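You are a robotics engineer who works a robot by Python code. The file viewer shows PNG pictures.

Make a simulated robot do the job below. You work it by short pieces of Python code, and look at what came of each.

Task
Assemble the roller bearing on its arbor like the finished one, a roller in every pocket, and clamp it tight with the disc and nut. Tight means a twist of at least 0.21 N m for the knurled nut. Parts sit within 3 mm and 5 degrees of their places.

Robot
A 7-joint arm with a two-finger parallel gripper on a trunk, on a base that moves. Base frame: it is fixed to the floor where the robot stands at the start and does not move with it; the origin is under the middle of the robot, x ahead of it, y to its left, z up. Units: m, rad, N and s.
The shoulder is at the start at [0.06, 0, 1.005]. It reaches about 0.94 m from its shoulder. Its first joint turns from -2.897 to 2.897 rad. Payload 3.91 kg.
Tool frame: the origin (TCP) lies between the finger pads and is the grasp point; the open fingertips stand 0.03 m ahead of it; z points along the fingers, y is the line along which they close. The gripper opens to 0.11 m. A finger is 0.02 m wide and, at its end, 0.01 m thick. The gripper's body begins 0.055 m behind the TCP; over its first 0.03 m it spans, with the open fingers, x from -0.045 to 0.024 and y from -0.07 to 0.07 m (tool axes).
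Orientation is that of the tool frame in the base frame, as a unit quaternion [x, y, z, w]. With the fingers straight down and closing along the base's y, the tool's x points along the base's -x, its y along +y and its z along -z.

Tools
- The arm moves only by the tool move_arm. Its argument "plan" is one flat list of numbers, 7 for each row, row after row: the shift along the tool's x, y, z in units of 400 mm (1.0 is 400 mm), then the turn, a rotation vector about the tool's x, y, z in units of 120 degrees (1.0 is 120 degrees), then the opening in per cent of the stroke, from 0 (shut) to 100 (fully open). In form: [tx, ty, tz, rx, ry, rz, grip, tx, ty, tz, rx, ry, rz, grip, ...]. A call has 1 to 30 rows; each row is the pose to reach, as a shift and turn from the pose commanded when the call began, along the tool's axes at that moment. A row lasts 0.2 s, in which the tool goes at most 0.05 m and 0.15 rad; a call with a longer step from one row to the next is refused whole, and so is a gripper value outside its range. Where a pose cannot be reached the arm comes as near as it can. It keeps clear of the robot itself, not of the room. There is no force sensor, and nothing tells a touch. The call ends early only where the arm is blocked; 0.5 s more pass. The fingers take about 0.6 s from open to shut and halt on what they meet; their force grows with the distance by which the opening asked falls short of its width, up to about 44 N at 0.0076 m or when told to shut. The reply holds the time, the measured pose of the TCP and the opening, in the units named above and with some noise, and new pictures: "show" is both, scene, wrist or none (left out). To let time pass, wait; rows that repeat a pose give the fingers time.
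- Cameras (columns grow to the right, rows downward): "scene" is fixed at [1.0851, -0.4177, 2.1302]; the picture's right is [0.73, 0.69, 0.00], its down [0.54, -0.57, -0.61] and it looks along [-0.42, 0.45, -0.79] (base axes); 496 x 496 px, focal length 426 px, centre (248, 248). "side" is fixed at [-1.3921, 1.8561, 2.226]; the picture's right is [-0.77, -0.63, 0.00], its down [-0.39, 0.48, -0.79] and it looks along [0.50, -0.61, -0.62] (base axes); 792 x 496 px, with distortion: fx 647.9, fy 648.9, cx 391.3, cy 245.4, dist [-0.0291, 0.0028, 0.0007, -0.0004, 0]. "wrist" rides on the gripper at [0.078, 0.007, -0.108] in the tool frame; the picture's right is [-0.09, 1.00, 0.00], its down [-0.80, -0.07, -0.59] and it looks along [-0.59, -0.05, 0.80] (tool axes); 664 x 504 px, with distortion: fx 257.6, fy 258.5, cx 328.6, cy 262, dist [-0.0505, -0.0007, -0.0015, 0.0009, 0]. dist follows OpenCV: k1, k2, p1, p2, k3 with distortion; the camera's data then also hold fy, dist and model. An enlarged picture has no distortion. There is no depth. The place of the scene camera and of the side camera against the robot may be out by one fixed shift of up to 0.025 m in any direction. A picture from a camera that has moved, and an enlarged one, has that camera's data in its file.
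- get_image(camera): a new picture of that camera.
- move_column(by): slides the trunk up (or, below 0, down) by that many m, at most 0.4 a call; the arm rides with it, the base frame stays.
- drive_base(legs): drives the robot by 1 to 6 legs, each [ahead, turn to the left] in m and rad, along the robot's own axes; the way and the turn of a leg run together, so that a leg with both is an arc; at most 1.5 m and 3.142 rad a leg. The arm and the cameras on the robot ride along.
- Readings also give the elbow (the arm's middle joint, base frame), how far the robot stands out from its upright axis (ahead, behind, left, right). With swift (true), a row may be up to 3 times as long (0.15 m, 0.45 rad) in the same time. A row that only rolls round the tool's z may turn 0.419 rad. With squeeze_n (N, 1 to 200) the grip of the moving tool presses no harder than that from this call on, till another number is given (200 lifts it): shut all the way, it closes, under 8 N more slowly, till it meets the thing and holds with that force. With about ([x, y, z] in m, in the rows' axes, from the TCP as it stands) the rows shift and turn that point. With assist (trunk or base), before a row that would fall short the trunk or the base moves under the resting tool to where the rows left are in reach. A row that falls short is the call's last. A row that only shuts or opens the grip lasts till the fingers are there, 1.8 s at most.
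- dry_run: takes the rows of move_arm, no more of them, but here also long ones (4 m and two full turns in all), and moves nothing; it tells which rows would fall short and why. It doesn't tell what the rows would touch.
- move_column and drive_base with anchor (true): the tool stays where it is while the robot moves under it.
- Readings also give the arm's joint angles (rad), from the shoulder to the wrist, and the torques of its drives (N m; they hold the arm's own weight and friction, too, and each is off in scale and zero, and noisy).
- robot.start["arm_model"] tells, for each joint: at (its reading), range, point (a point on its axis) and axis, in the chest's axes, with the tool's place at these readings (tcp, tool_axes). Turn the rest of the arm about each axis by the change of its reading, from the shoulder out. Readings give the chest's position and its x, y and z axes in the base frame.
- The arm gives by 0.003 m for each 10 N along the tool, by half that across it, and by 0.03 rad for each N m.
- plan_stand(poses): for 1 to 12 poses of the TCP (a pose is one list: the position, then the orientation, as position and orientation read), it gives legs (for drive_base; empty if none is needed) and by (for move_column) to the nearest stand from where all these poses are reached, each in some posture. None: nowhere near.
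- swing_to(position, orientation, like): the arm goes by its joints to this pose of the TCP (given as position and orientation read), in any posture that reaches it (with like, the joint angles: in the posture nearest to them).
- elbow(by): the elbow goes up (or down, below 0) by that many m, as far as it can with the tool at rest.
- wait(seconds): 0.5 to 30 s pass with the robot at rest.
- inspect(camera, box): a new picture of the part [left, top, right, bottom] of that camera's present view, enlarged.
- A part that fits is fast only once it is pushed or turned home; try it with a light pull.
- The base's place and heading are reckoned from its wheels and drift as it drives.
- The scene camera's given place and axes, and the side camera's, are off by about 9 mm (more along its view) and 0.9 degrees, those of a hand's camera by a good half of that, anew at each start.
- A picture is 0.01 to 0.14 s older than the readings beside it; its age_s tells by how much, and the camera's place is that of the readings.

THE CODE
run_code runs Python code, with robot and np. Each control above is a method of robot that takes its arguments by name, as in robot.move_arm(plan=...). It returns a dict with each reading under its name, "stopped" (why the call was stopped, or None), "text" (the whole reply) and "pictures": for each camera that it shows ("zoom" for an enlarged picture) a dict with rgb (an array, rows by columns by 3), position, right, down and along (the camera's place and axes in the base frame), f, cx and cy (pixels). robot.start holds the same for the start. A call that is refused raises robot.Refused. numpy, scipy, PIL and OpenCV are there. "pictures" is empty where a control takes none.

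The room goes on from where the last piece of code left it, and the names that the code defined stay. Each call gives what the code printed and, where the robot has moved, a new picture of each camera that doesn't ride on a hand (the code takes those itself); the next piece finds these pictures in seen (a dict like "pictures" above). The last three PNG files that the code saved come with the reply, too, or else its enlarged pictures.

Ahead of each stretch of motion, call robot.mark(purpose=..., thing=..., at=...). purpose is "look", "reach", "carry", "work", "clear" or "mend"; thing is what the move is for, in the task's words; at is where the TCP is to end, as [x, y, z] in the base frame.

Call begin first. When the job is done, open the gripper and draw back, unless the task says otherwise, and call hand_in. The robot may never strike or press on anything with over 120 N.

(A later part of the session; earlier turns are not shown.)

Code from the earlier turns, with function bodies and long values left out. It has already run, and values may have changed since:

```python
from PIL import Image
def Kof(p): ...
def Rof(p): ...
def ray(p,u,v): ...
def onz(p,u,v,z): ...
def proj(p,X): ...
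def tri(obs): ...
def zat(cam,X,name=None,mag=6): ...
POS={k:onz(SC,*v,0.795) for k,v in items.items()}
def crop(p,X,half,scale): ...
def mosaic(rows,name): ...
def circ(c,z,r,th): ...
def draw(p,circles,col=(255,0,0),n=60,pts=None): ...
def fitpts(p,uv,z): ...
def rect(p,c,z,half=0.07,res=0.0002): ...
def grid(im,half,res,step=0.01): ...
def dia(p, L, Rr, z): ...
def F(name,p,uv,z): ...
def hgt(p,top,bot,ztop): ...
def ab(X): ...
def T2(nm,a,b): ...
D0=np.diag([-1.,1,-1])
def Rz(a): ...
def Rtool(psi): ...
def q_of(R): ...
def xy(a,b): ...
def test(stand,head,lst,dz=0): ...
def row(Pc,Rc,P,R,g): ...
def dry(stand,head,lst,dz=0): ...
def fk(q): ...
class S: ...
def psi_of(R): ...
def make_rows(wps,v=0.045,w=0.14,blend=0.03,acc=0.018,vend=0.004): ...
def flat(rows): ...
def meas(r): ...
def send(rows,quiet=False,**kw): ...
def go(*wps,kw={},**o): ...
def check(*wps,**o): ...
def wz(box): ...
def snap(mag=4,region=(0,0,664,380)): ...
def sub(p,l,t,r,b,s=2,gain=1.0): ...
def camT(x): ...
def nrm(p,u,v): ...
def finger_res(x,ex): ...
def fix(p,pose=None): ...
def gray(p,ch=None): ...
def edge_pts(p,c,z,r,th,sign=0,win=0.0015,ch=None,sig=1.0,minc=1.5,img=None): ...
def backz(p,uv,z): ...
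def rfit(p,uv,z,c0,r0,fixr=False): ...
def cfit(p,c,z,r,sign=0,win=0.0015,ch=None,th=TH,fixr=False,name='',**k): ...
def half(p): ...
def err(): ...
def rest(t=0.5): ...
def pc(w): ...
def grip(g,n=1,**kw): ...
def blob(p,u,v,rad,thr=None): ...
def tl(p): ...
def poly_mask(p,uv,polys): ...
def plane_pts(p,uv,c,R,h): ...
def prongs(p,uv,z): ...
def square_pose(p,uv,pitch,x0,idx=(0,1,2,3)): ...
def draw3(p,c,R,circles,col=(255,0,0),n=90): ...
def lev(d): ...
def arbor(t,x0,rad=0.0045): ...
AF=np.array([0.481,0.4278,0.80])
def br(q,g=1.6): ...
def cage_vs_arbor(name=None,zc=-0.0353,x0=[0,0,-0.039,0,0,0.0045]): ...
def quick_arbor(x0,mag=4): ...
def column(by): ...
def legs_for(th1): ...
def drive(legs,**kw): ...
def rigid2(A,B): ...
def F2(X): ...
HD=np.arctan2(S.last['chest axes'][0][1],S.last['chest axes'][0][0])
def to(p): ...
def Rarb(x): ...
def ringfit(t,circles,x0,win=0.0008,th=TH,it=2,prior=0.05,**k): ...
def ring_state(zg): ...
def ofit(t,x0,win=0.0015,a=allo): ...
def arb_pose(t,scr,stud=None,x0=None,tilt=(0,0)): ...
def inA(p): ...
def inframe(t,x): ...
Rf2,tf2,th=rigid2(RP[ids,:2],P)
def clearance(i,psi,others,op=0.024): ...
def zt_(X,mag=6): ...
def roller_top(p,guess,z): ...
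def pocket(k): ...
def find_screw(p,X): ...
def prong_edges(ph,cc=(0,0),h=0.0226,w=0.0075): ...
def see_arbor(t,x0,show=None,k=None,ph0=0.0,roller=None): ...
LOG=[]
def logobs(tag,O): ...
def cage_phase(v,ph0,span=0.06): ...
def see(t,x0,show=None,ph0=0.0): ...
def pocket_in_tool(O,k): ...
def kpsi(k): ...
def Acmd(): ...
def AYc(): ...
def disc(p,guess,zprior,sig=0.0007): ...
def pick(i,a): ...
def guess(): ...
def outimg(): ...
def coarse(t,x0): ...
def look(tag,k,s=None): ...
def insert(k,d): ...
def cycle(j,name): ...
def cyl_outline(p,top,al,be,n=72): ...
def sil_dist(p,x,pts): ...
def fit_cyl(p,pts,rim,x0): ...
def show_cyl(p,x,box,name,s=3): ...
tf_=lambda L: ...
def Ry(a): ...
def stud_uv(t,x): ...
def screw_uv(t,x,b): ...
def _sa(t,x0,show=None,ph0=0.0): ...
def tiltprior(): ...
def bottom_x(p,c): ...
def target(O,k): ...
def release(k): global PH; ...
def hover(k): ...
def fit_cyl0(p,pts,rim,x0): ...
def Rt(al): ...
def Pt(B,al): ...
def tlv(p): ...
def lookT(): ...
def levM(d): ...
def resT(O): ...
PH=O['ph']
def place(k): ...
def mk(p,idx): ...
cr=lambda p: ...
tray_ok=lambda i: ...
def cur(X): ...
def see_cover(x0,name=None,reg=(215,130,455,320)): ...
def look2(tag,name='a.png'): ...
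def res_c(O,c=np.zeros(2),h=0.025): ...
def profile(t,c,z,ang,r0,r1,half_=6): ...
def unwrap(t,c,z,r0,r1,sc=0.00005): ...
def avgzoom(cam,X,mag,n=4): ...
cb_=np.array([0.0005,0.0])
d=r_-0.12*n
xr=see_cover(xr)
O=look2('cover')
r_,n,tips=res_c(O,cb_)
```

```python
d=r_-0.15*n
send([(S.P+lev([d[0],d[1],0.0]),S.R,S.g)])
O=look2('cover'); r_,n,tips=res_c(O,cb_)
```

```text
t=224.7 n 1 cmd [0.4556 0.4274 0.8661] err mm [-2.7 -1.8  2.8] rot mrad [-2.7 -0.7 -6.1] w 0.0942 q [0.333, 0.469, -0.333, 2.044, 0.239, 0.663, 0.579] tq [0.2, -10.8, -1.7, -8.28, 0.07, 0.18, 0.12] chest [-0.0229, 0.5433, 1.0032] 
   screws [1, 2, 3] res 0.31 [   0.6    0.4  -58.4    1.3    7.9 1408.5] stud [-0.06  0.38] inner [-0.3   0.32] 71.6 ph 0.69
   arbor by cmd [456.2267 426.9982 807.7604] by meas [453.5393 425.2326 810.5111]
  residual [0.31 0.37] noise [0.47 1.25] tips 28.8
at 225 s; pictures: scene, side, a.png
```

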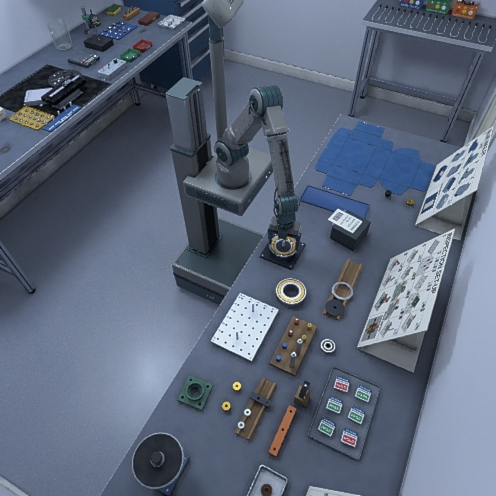

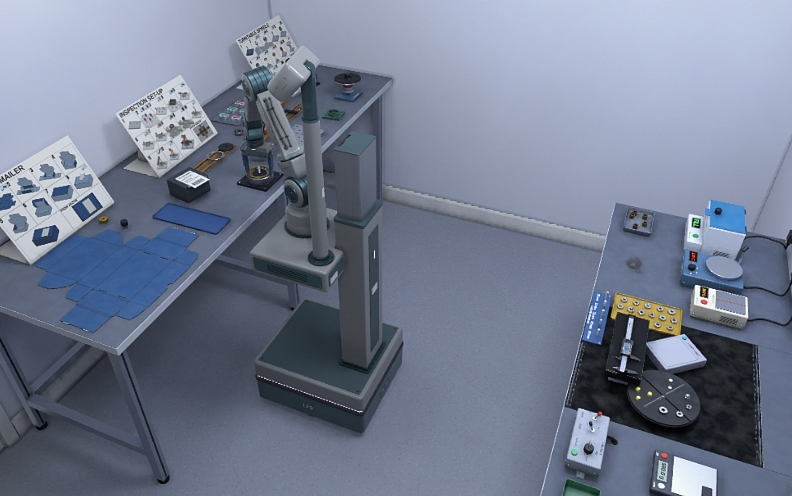

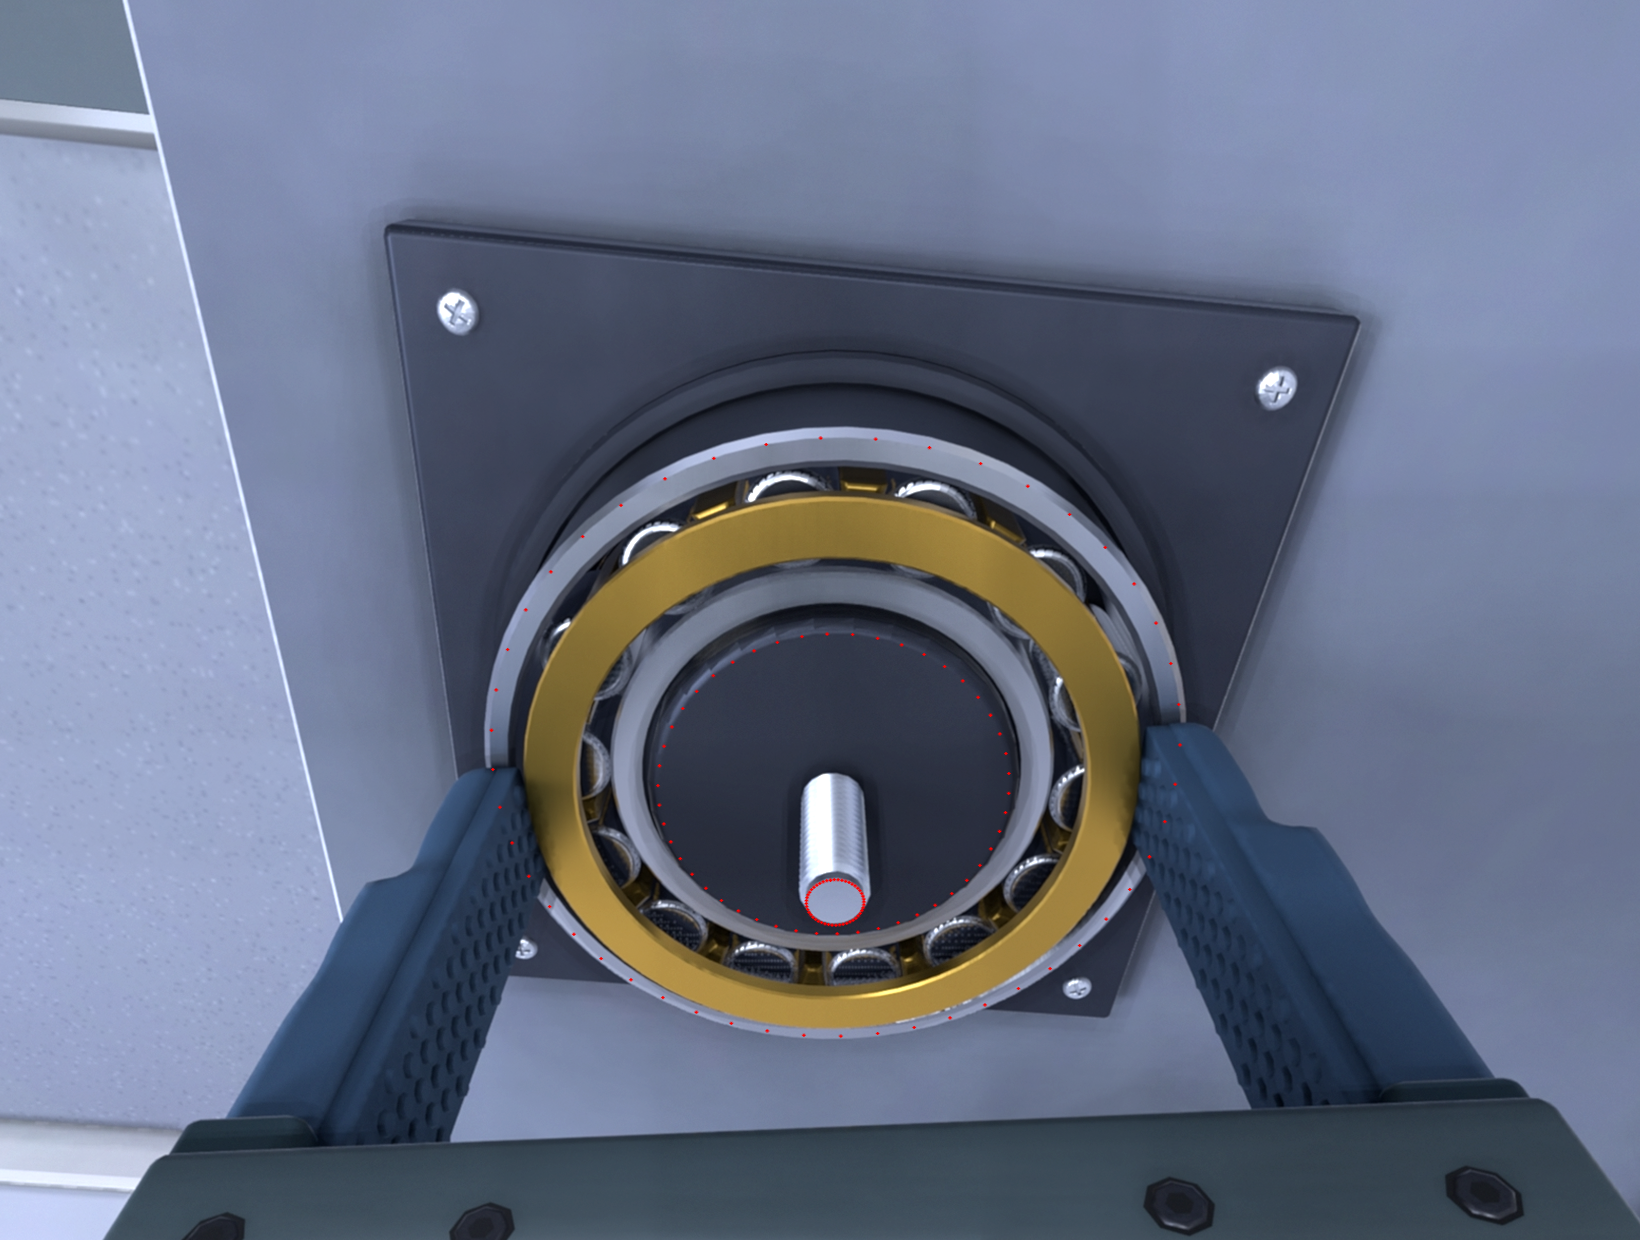

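```python
robot.mark(purpose='clear',thing='cage cover',at=[float(S.P[0]),float(S.P[1]),0.915])
grip(pc(0.106),squeeze_n=15)
O=look2('rel'); xr=see_cover([0,0,-0.032],'b.png'); r_,n,tips=res_c(O,cb_)
```

```text
t=225.3 n 1 cmd [0.4556 0.4274 0.8661] err mm [-2.6 -1.8  2.8] rot mrad [-2.7 -0.7 -6.1] w 0.1064 q [0.333, 0.469, -0.333, 2.044, 0.239, 0.663, 0.579] tq [0.73, -11.26, -1.65, -7.75, 0.09, 0.12, 0.08] chest [-0.023, 0.5432, 1.0032] 
   screws [0, 1, 2, 3] res 0.32 [   0.6    0.3  -58.3    0.9    8.  1408.3] stud [-0.09  0.39] inner [-0.25 -0.12] 71.0 ph 0.59
   arbor by cmd [456.078  426.9552 807.8846] by meas [453.4905 425.1897 810.6353]
  cover [ -0.01  -0.03 -30.33   0.9    1.78] med 0.05
  residual [0.29 0.23] noise [0.44 1.1 ] tips 28.7
at 225 s; pictures: scene, side, a.png, b.png
```

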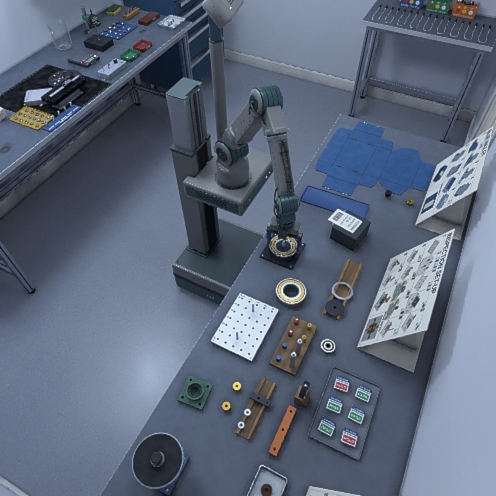

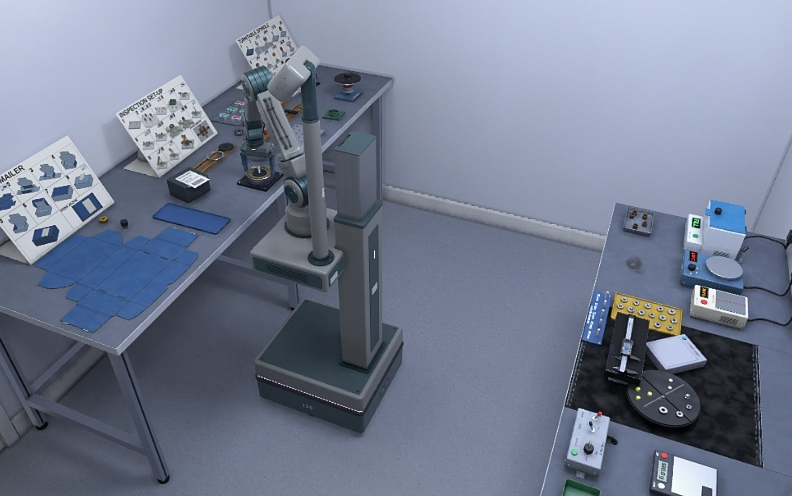

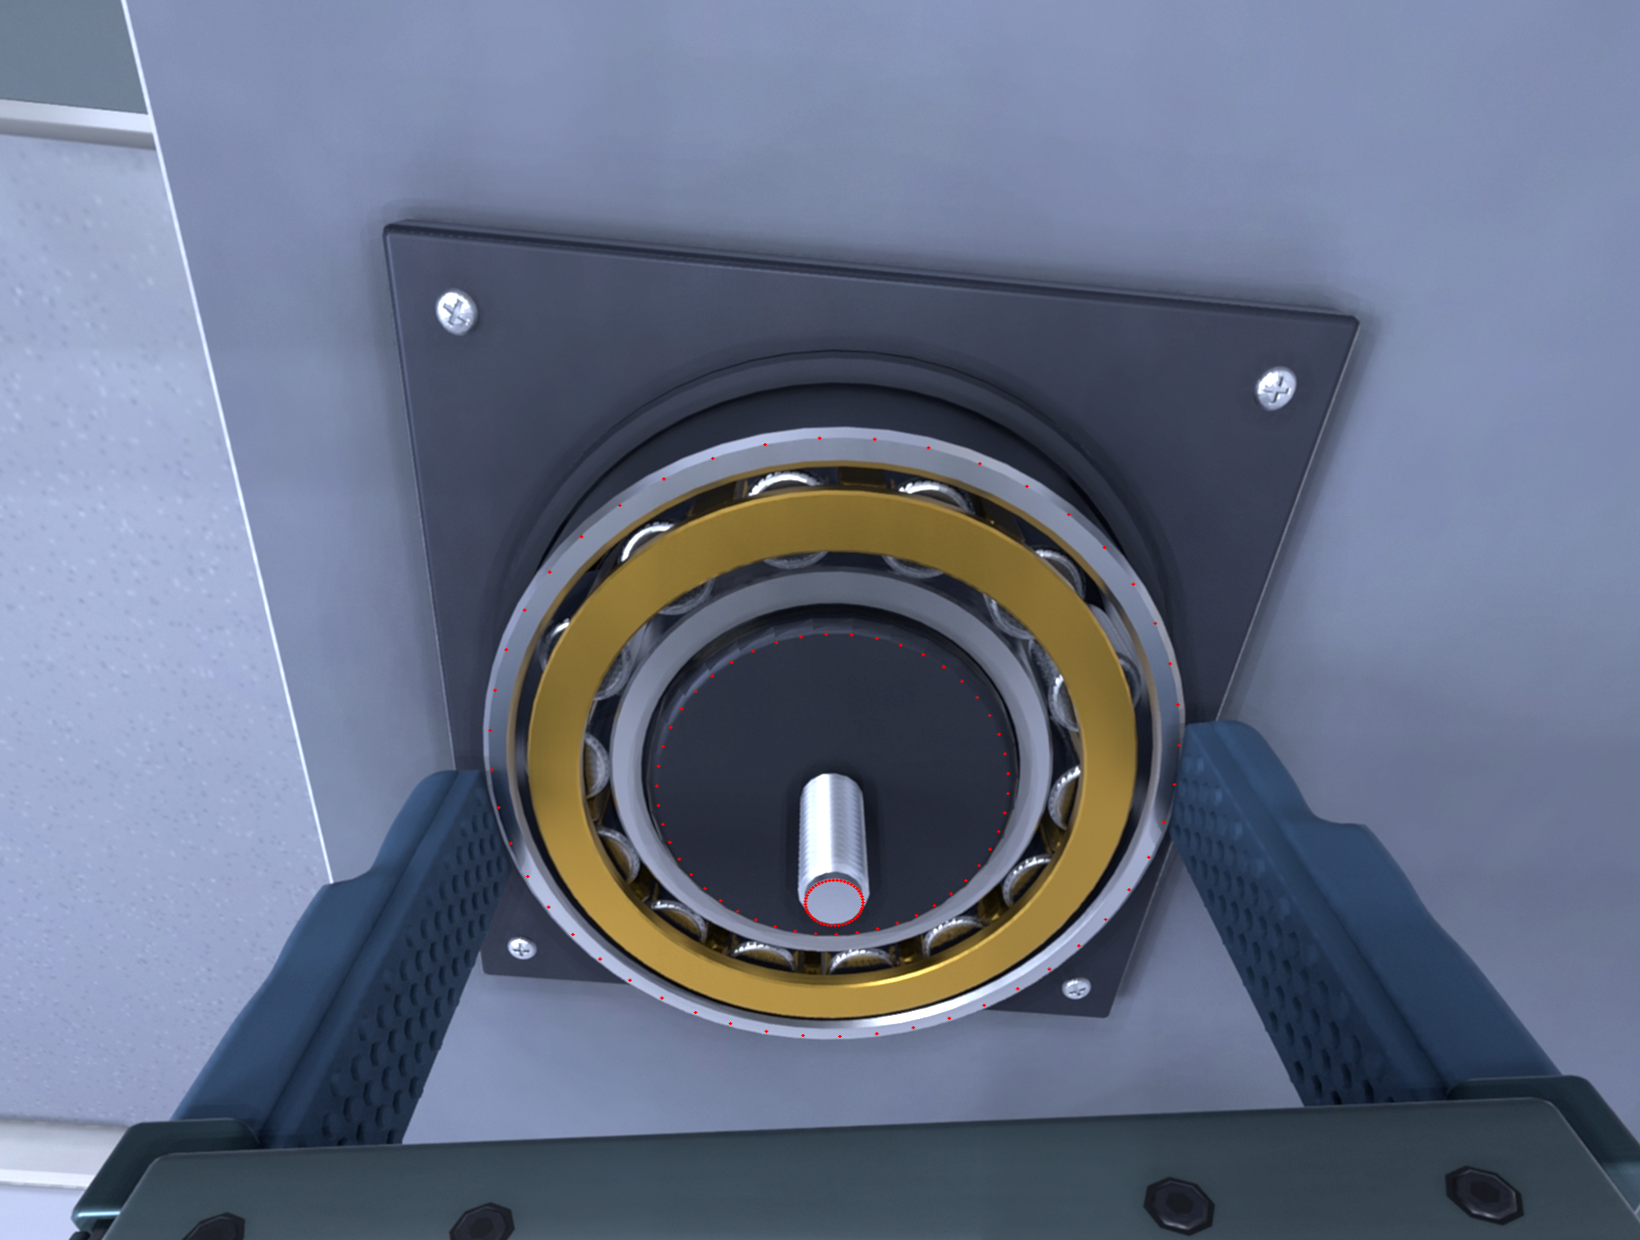

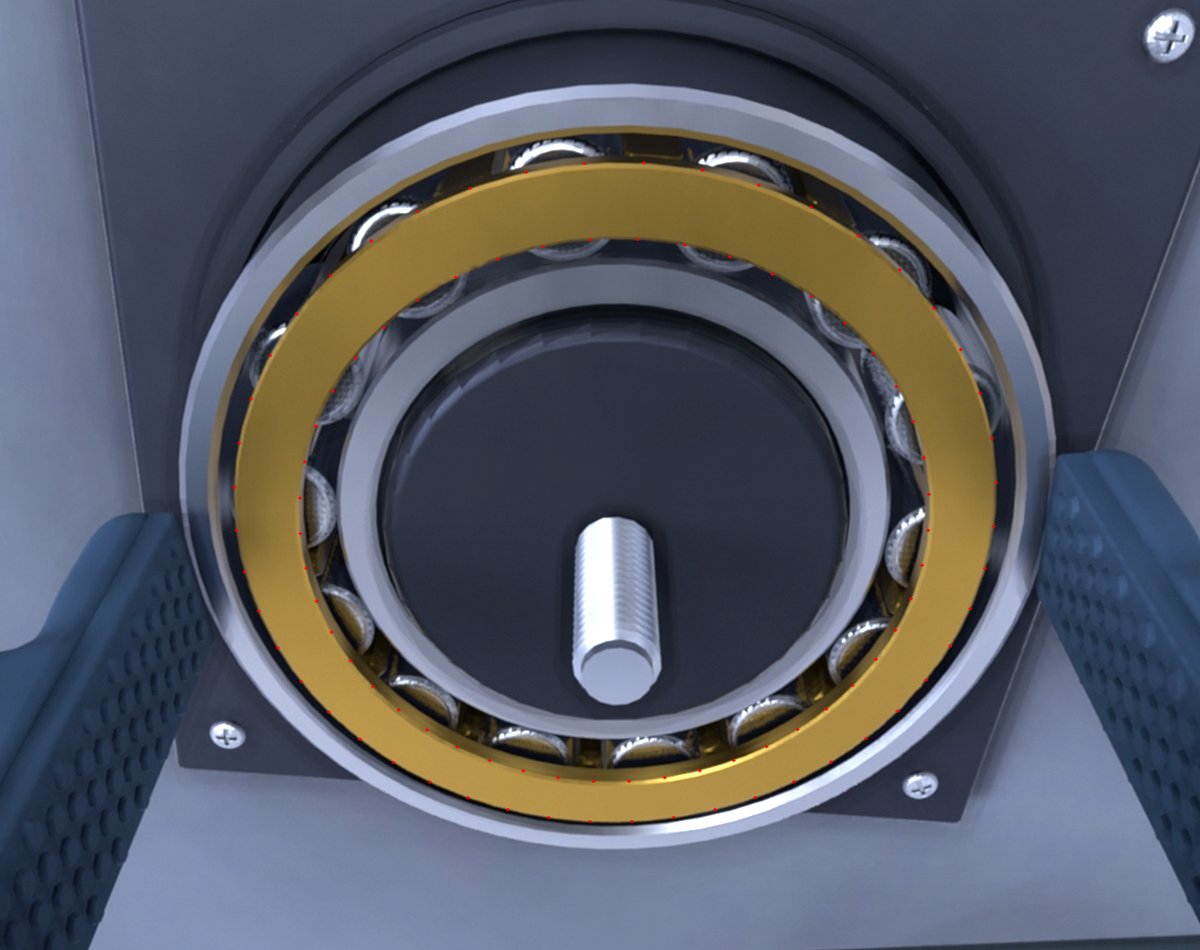

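```python
def vframe(cam,X,z,n=4):
    p=avgzoom(cam,[X[0],X[1],z],14,n)
    c,r,uv=cfit(p,X[:2],z,0.0472,-1,0.006,ch='brass',name='cover')
    az=np.arctan2(*(c-np.array(p['position'][:2]))[::-1]); el=np.arctan2(p['position'][2]-z,np.linalg.norm(c-p['position'][:2])); print(np.degrees(az),np.degrees(el))
    R=Rz(az); v=dict(p); v['position']=R.T@(np.array(p['position'])-[*c,z]); v['right'],v['down'],v['along']=Rof(p)@R; return v
vS=vframe('scene',[0.612,0.318],0.812) if 0 else None
ps=zat('scene',POS['sample'],mag=10); X=backz(ps,np.array([[248,236]]),0.812)[0]; print(X)
vS=vframe('scene',X,0.812); vA=vframe('scene',AF,0.822); vSd=vframe('side',X+[0,0.004,0],0.812); vAd=vframe('side',AF,0.822)
Image.fromarray(np.vstack([unwrap(v,[0,0],0,0.027,0.058,0.0001) for v in (vS,vA,vSd,vAd)])).save('a.png')
Image.fromarray(np.vstack([np.hstack([br(v,1.3)['rgb'][:496,:496] for v in (vS,vA)]+[np.zeros((496,592,3),np.uint8)]),np.hstack([br(v,1.3)['rgb'][:496] for v in (vSd,vAd)])])).save('b.png')
```

```text
[0.6321 0.2917 0.812 ]
cover c [0.6321 0.2922] D 94.15 med 0.11 n 180
122.5410482689346 57.43361148364168
cover c [0.48   0.4267] D 94.84 med 0.09 n 158
125.62495186091084 51.5493068839818
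cover c [0.6343 0.2948] D 100.04 med 0.19 n 16
-37.61577072777511 28.930884467049395
cover c [0.4812 0.4298] D 95.24 med 0.11 n 164
-37.286542634037026 30.80704860714033
at 225 s; pictures: a.png, b.png
```

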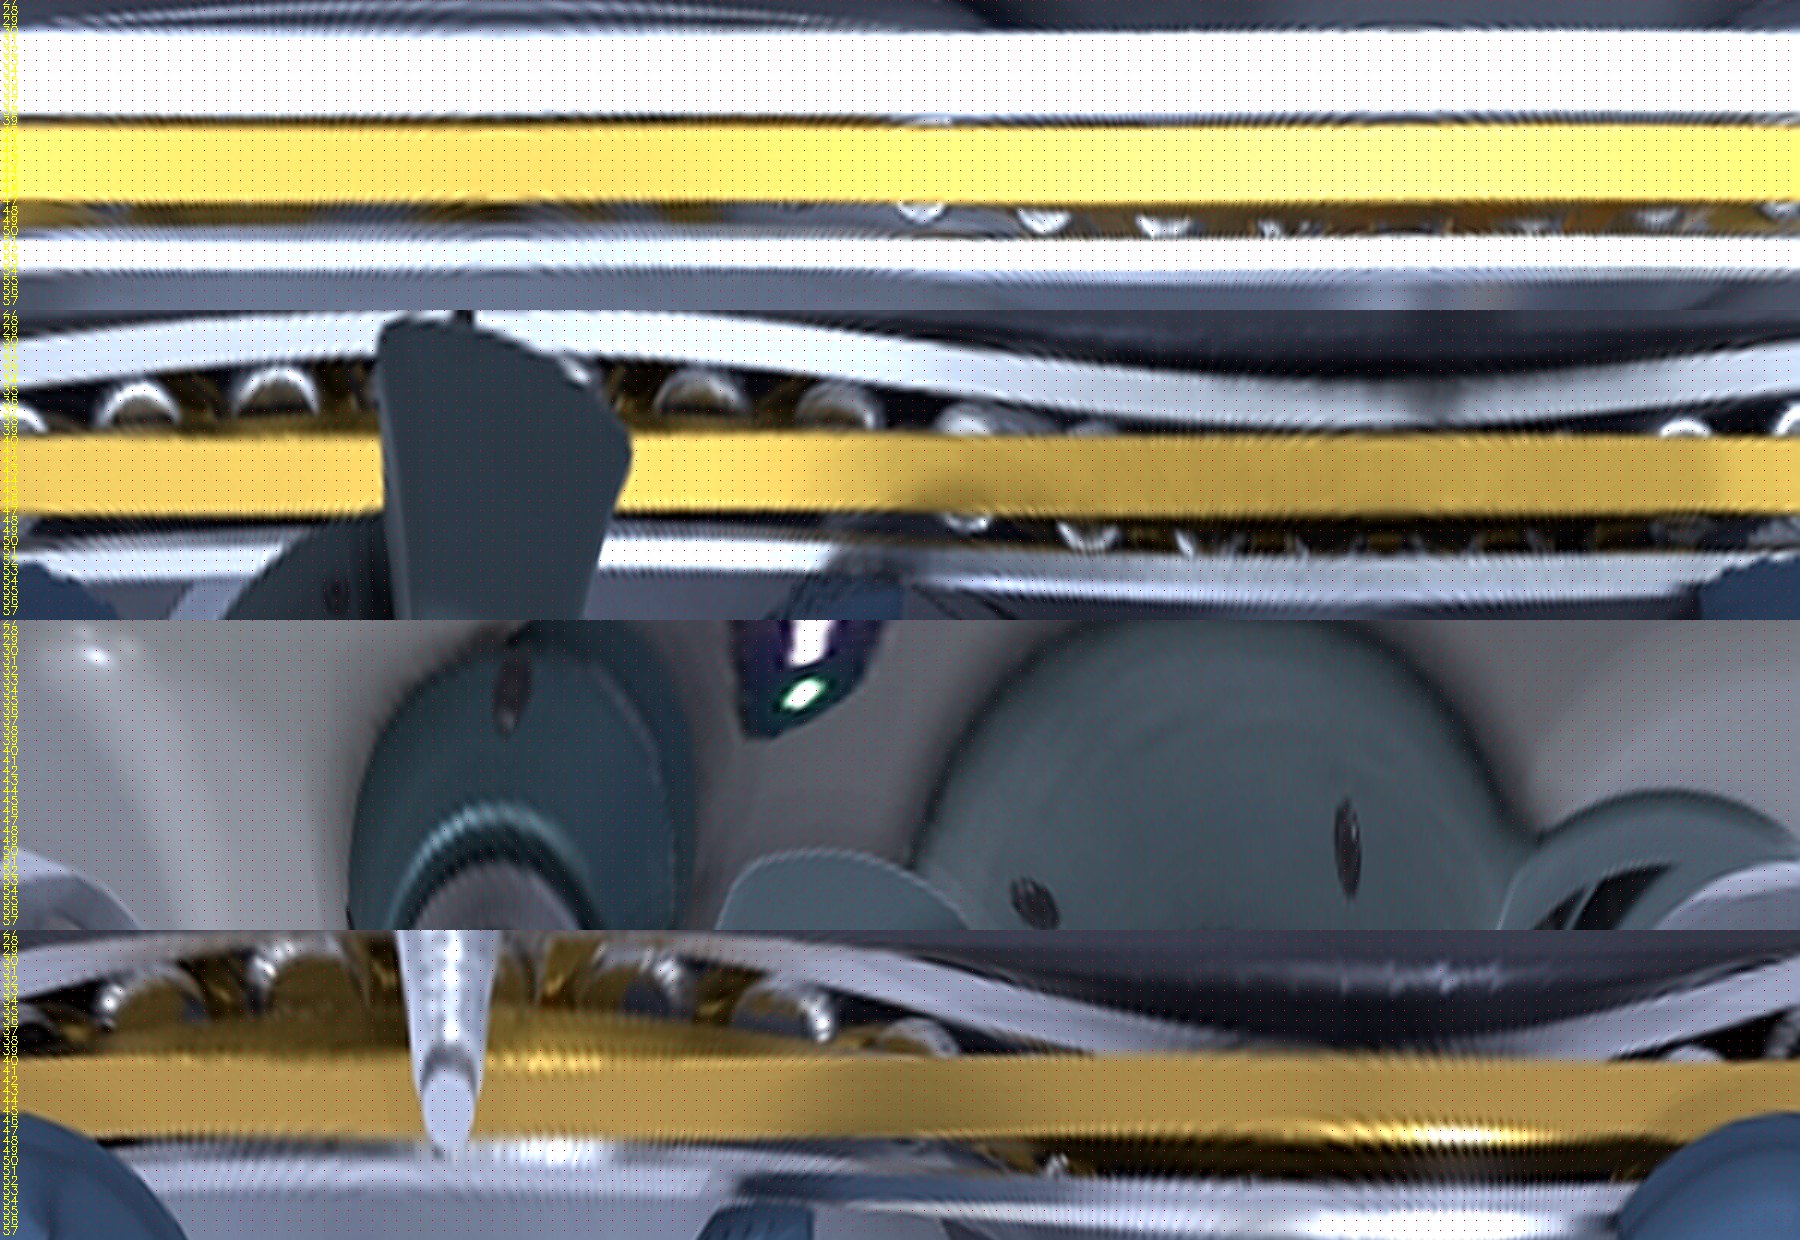

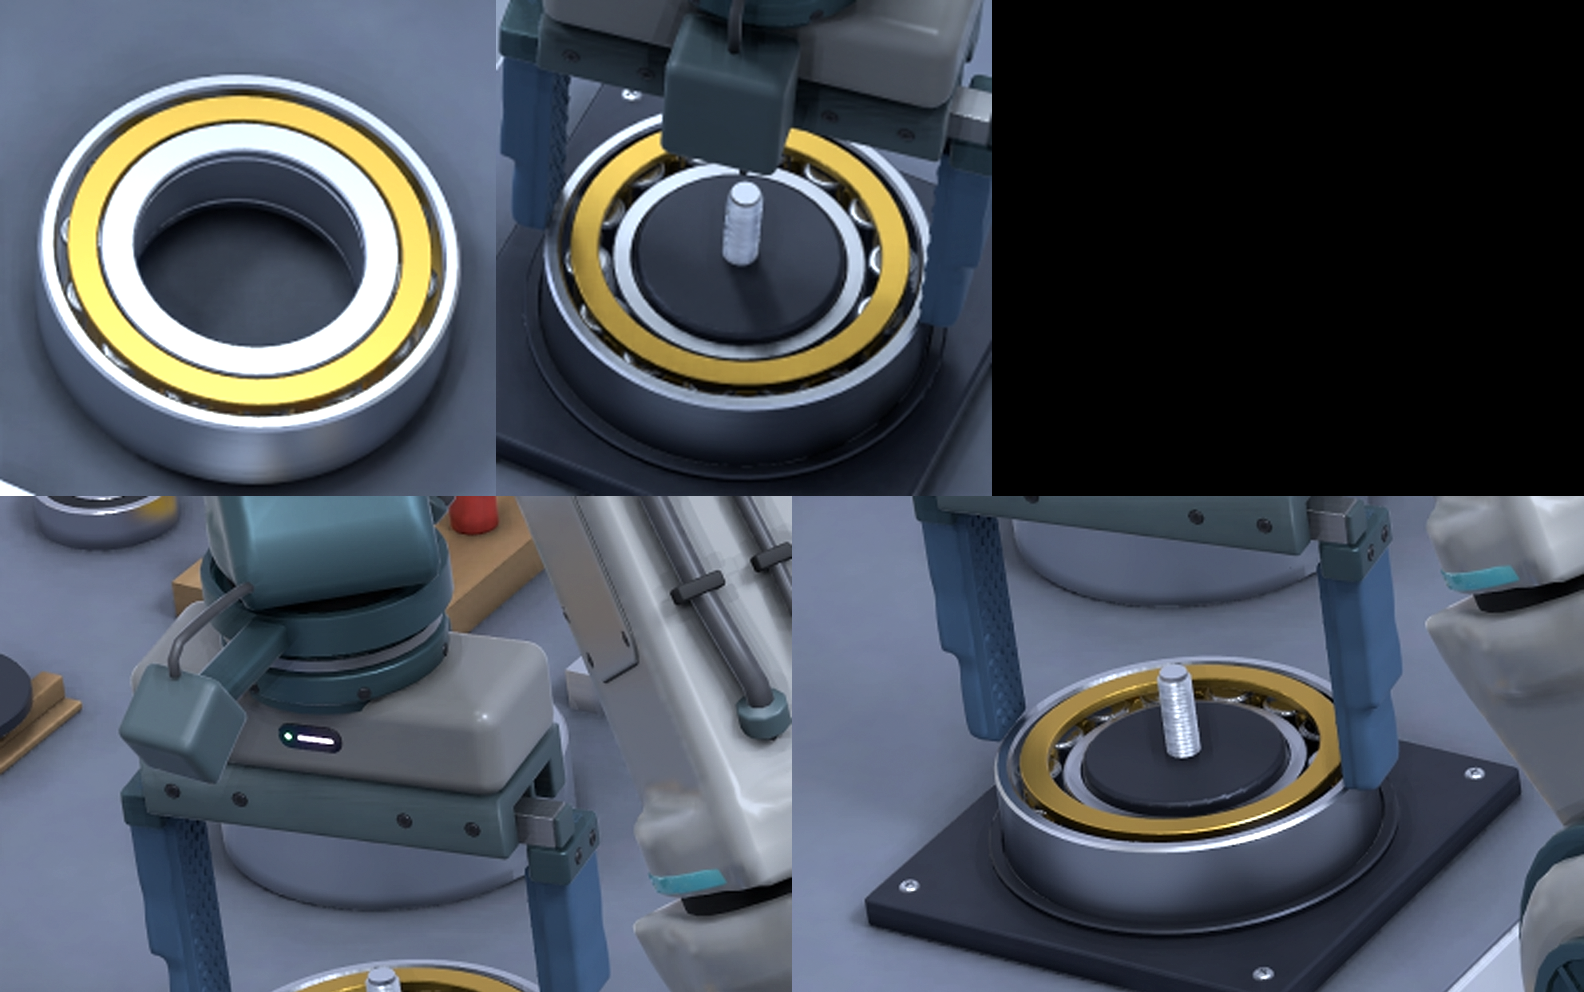

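```python
pR=avgzoom('scene',[0.772,0.40,0.80],8); pRd=avgzoom('side',[0.772,0.40,0.80],10)
c1,r1,_=cfit(pR,[0.7663,0.4321],0.803,0.0385,-1,0.005,name='rib out'); c1i,r1i,_=cfit(pR,c1,0.803,0.0302,1,0.002,name='rib in')
c2,r2,_=cfit(pR,[0.7885,0.355],0.805,0.034,0,0.004,name='disc')
im=rect(br(pR,1.3),[0.772,0.40],0.800,0.10,0.00025)
Image.fromarray(im).save('a.png'); Image.fromarray(br(pRd,1.4)['rgb']).resize((1584,996),Image.LANCZOS).save('b.png')
print(Rf2,tf2,np.degrees(HD))
```

```text
rib out c [0.7653 0.4268] D 76.74 med 0.11 n 180
rib in c [0.7652 0.4265] D 59.73 med 0.08 n 180
disc c [0.7874 0.349 ] D 66.70 med 0.14 n 174
[[ 1.     -0.0053]
 [ 0.0053  1.    ]] [-0.0307 -0.0063] 16.9110697833264
at 225 s; pictures: a.png, b.png
```

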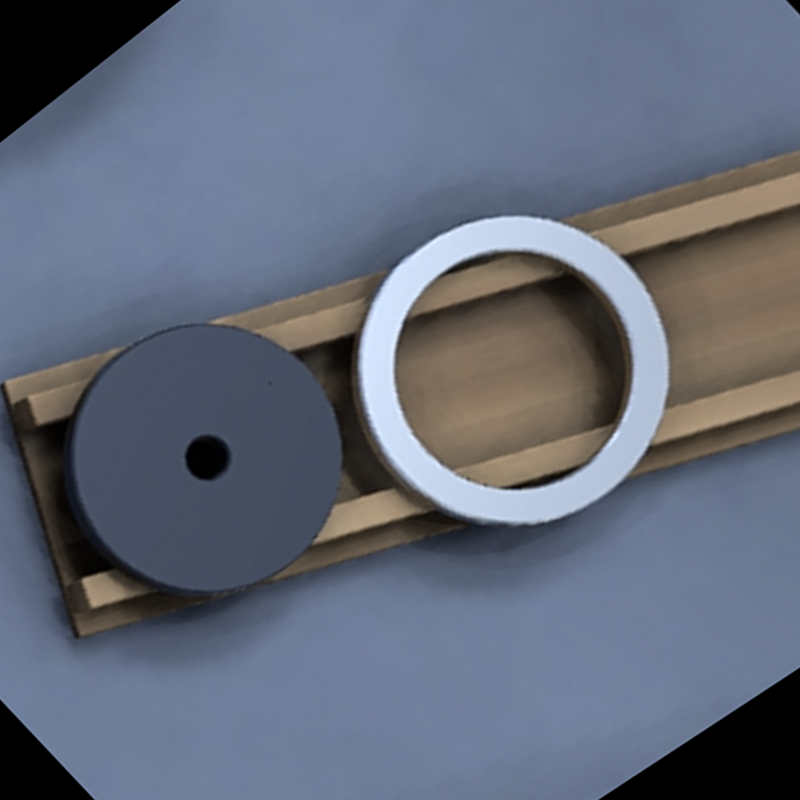

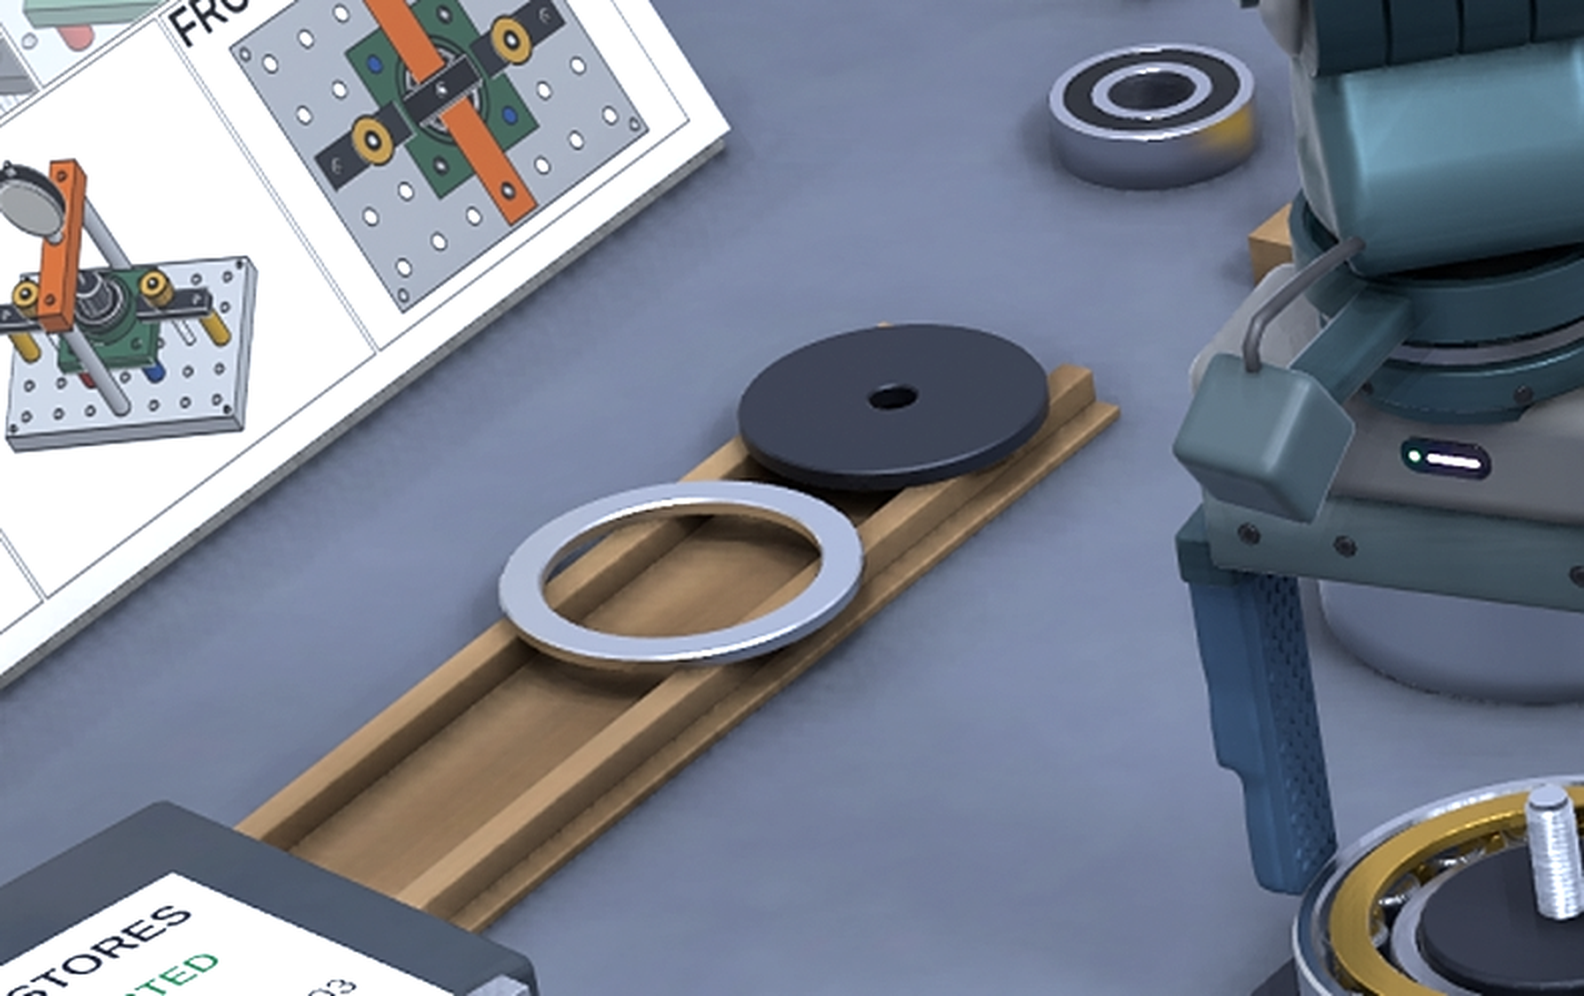

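```python
RIB=cur([0.7663,0.4321]); DISC=cur([0.7885,0.355]); NUT=cur([0.7146,1.0065]); print(RIB,DISC,NUT)
psiR=HD-np.radians(86)
A_B=Acmd().copy(); LOG_B=list(LOG); AY_B=AYc()
robot.mark(purpose='clear',thing='cage cover',at=[float(S.P[0]),float(S.P[1]),0.912])
go(dict(p=[*S.P[:2],0.912],g=pc(0.094),v=0.03))
robot.mark(purpose='reach',thing='rib ring',at=[float(RIB[0]),float(RIB[1]),0.846])
r=drive([[0.105,0]])
```

```text
[0.7332 0.4299] [0.7559 0.3529] [0.6785 1.004 ]
t=226.3 n 3 cmd [0.4556 0.4274 0.912 ] err mm [-2.3 -3.8  2.3] rot mrad [-2.1 -3.4 -4.4] w 0.0945 q [0.304, 0.384, -0.367, 2.009, 0.19, 0.777, 0.62] tq [1.11, -10.01, -1.22, -8.62, 0.2, 0.06, 0.0] chest [-0.023, 0.5432, 1.0032] 
time_s: 227.7
position: [0.5541, 0.4546, 0.9149]
orientation: [0.525, 0.851, -0.001, 0.002]
width: 0.0945
joint angles: [0.304, 0.386, -0.367, 2.009, 0.192, 0.777, 0.62]
joint torques: [0.82, -10.14, -1.47, -8.66, 0.1, 0.15, 0.11]
elbow: [0.3105, 0.5751, 1.3428]
trunk travel left (down, up): [-0.448, 0.162]
robot x, y, heading: [0.075, 0.5768, 0.302]
stands out: [0.485, 0.25, 0.258, 0.312]
chest position: [0.0771, 0.5736, 1.0032]
chest axes: [[0.9565, 0.2916, -0.0004], [-0.2916, 0.9565, 0.0], [0.0004, 0.0001, 1.0]]
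err [-1.686  -3.5737  2.9   ] [-3.7964 -2.3644 -5.2807]
at 228 s; pictures: scene, side
```

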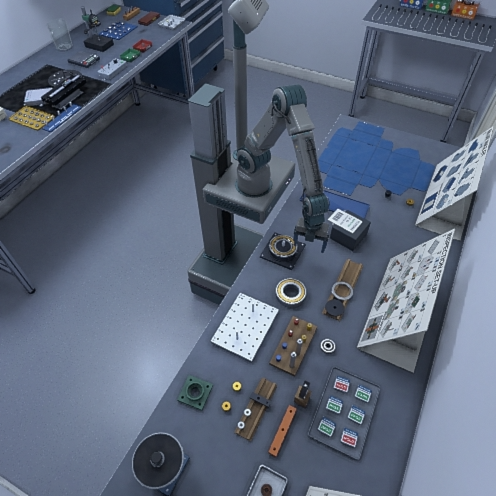

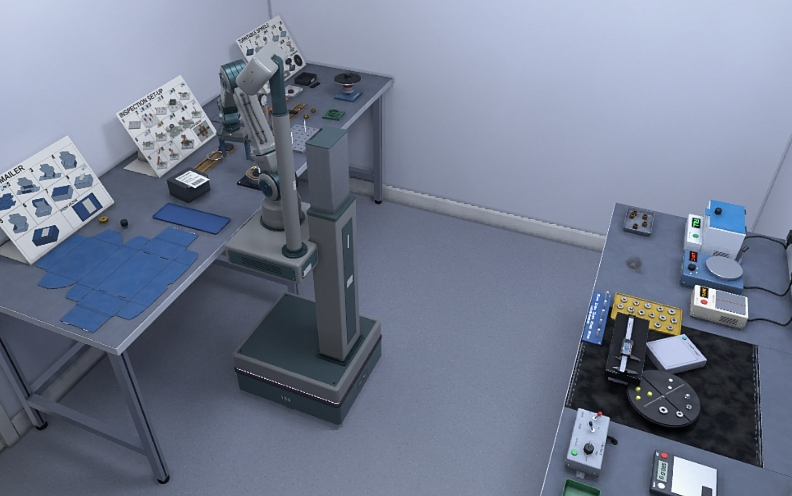

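```python
s=snap(3,(0,60,664,360)); t=tl(s)
O=see(t,coarse(t,guess()),None,ph0=PH)
Lw=S.R@D0; Ac=S.P+Lw@O['x'][:3]; Am=meas(S.last)[0]+Lw@O['x'][:3]; print(Ac,Am,A_B)
g=Lw.T@(np.r_[RIB,0.819]-meas(S.last)[0]); print(g)
c,r,_=cfit(t,g[:2],g[2],0.0385,-1,0.006,name='rib out'); c2,r2,_=cfit(t,c,g[2],0.0302,1,0.002,name='rib in')
print(meas(S.last)[0]+Lw@np.r_[c,g[2]])
Image.fromarray(draw(br(t,1.3),[(c,g[2],r),(c2,g[2],r2)])).save('a.png')
for X in (RIB,DISC): check(dict(p=[*X,0.90],psi=psiR),dict(p=[*X,0.842]))
check(dict(p=[*S.P[:2],0.95]),dict(p=[*NUT,0.95],psi=HD+0.8),dict(p=[*NUT,0.83]))
```

```text
screws [1, 2, 3] res 0.19 [ -17.8 -101.8 -103.8    0.5    6.4 1407.1] stud [0.11 0.23] inner [-0.74  0.06] 70.8 ph 0.37
[0.457  0.4279 0.8082] [0.4553 0.4243 0.8111] [0.4549 0.4268 0.8071]
[ 0.1032  0.1485 -0.0959]
rib out c [0.0994 0.1529] D 76.15 med 0.05 n 101
rib in c [0.099  0.1532] D 57.63 med 0.06 n 105
[0.7355 0.4353 0.819 ]
8 every row is in reach
9 every row is in reach
22 every row is in reach
at 228 s; pictures: scene, side, a.png
```

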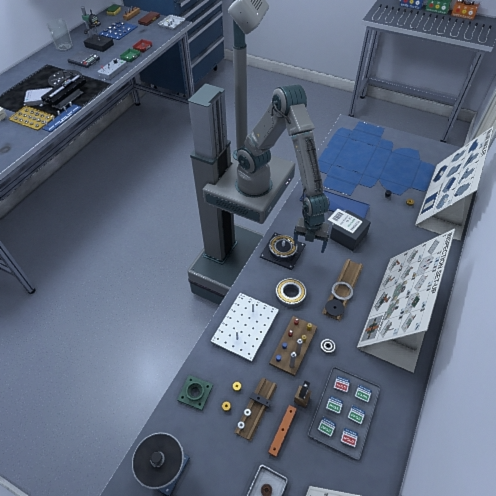

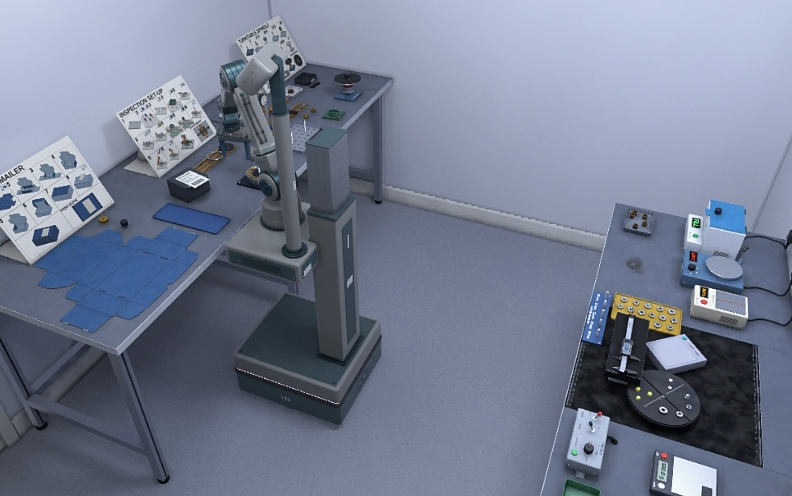

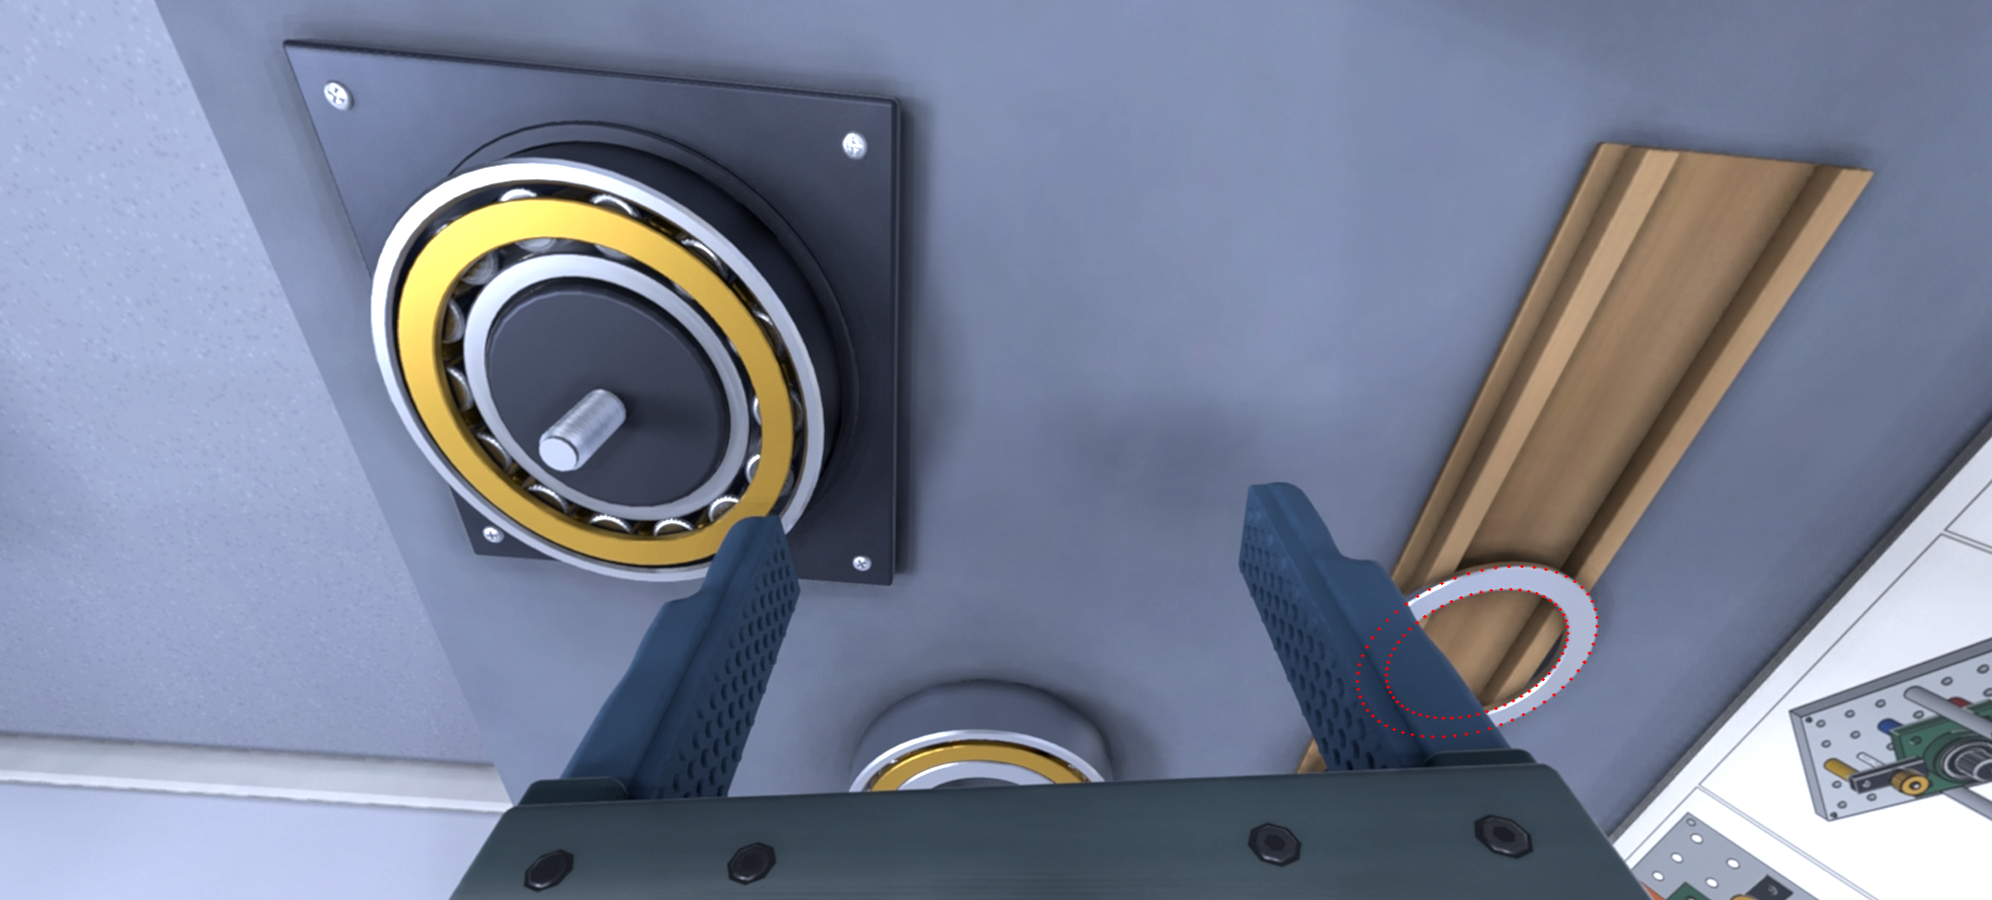

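```python
LOG[:]=[('prior',0,A_B+[0.0018,0.0,0.0003],np.array([0.4553,0.4243,0.8105]),AY_B,PH)]*3
tb=np.array([0.0017,0.0027,-0.0024]); RIB=np.array([0.7355,0.4315])
go(dict(p=[*(RIB+tb[:2]),0.895],psi=psiR,b=0.04),dict(p=[*(RIB+tb[:2]),0.819+0.007+0.030+tb[2]],v=0.025))
s=snap(4,(190,130,480,340)); t=tl(s); z=0.819-meas(S.last)[0][2]; print(z)
c,r,_=cfit(t,[0,0],z,0.0385,-1,0.005,name='rib out'); c2,r2,_=cfit(t,c,z,0.0302,1,0.002,name='rib in')
Image.fromarray(draw(br(t,1.3),[(c,z,r),(c2,z,r2)])).save('a.png')
```

```text
t=229.4 n 7 cmd [0.7372 0.4342 0.8536] err mm [ 2.8 -6.   1.5] rot mrad [-2.2  3.9 -7.9] w 0.0945 q [0.37, 0.89, -0.326, 1.281, 0.295, 1.018, 0.77] tq [0.3, -17.12, -2.62, -9.57, 0.09, 0.04, 0.07] chest [0.0769, 0.5735, 1.0032] 
-0.03610000000000002
rib out c [-0.0061  0.0021] D 74.35 med 0.07 n 180
rib in c [-0.0061  0.0021] D 57.18 med 0.04 n 180
at 229 s; pictures: scene, side, a.png
```

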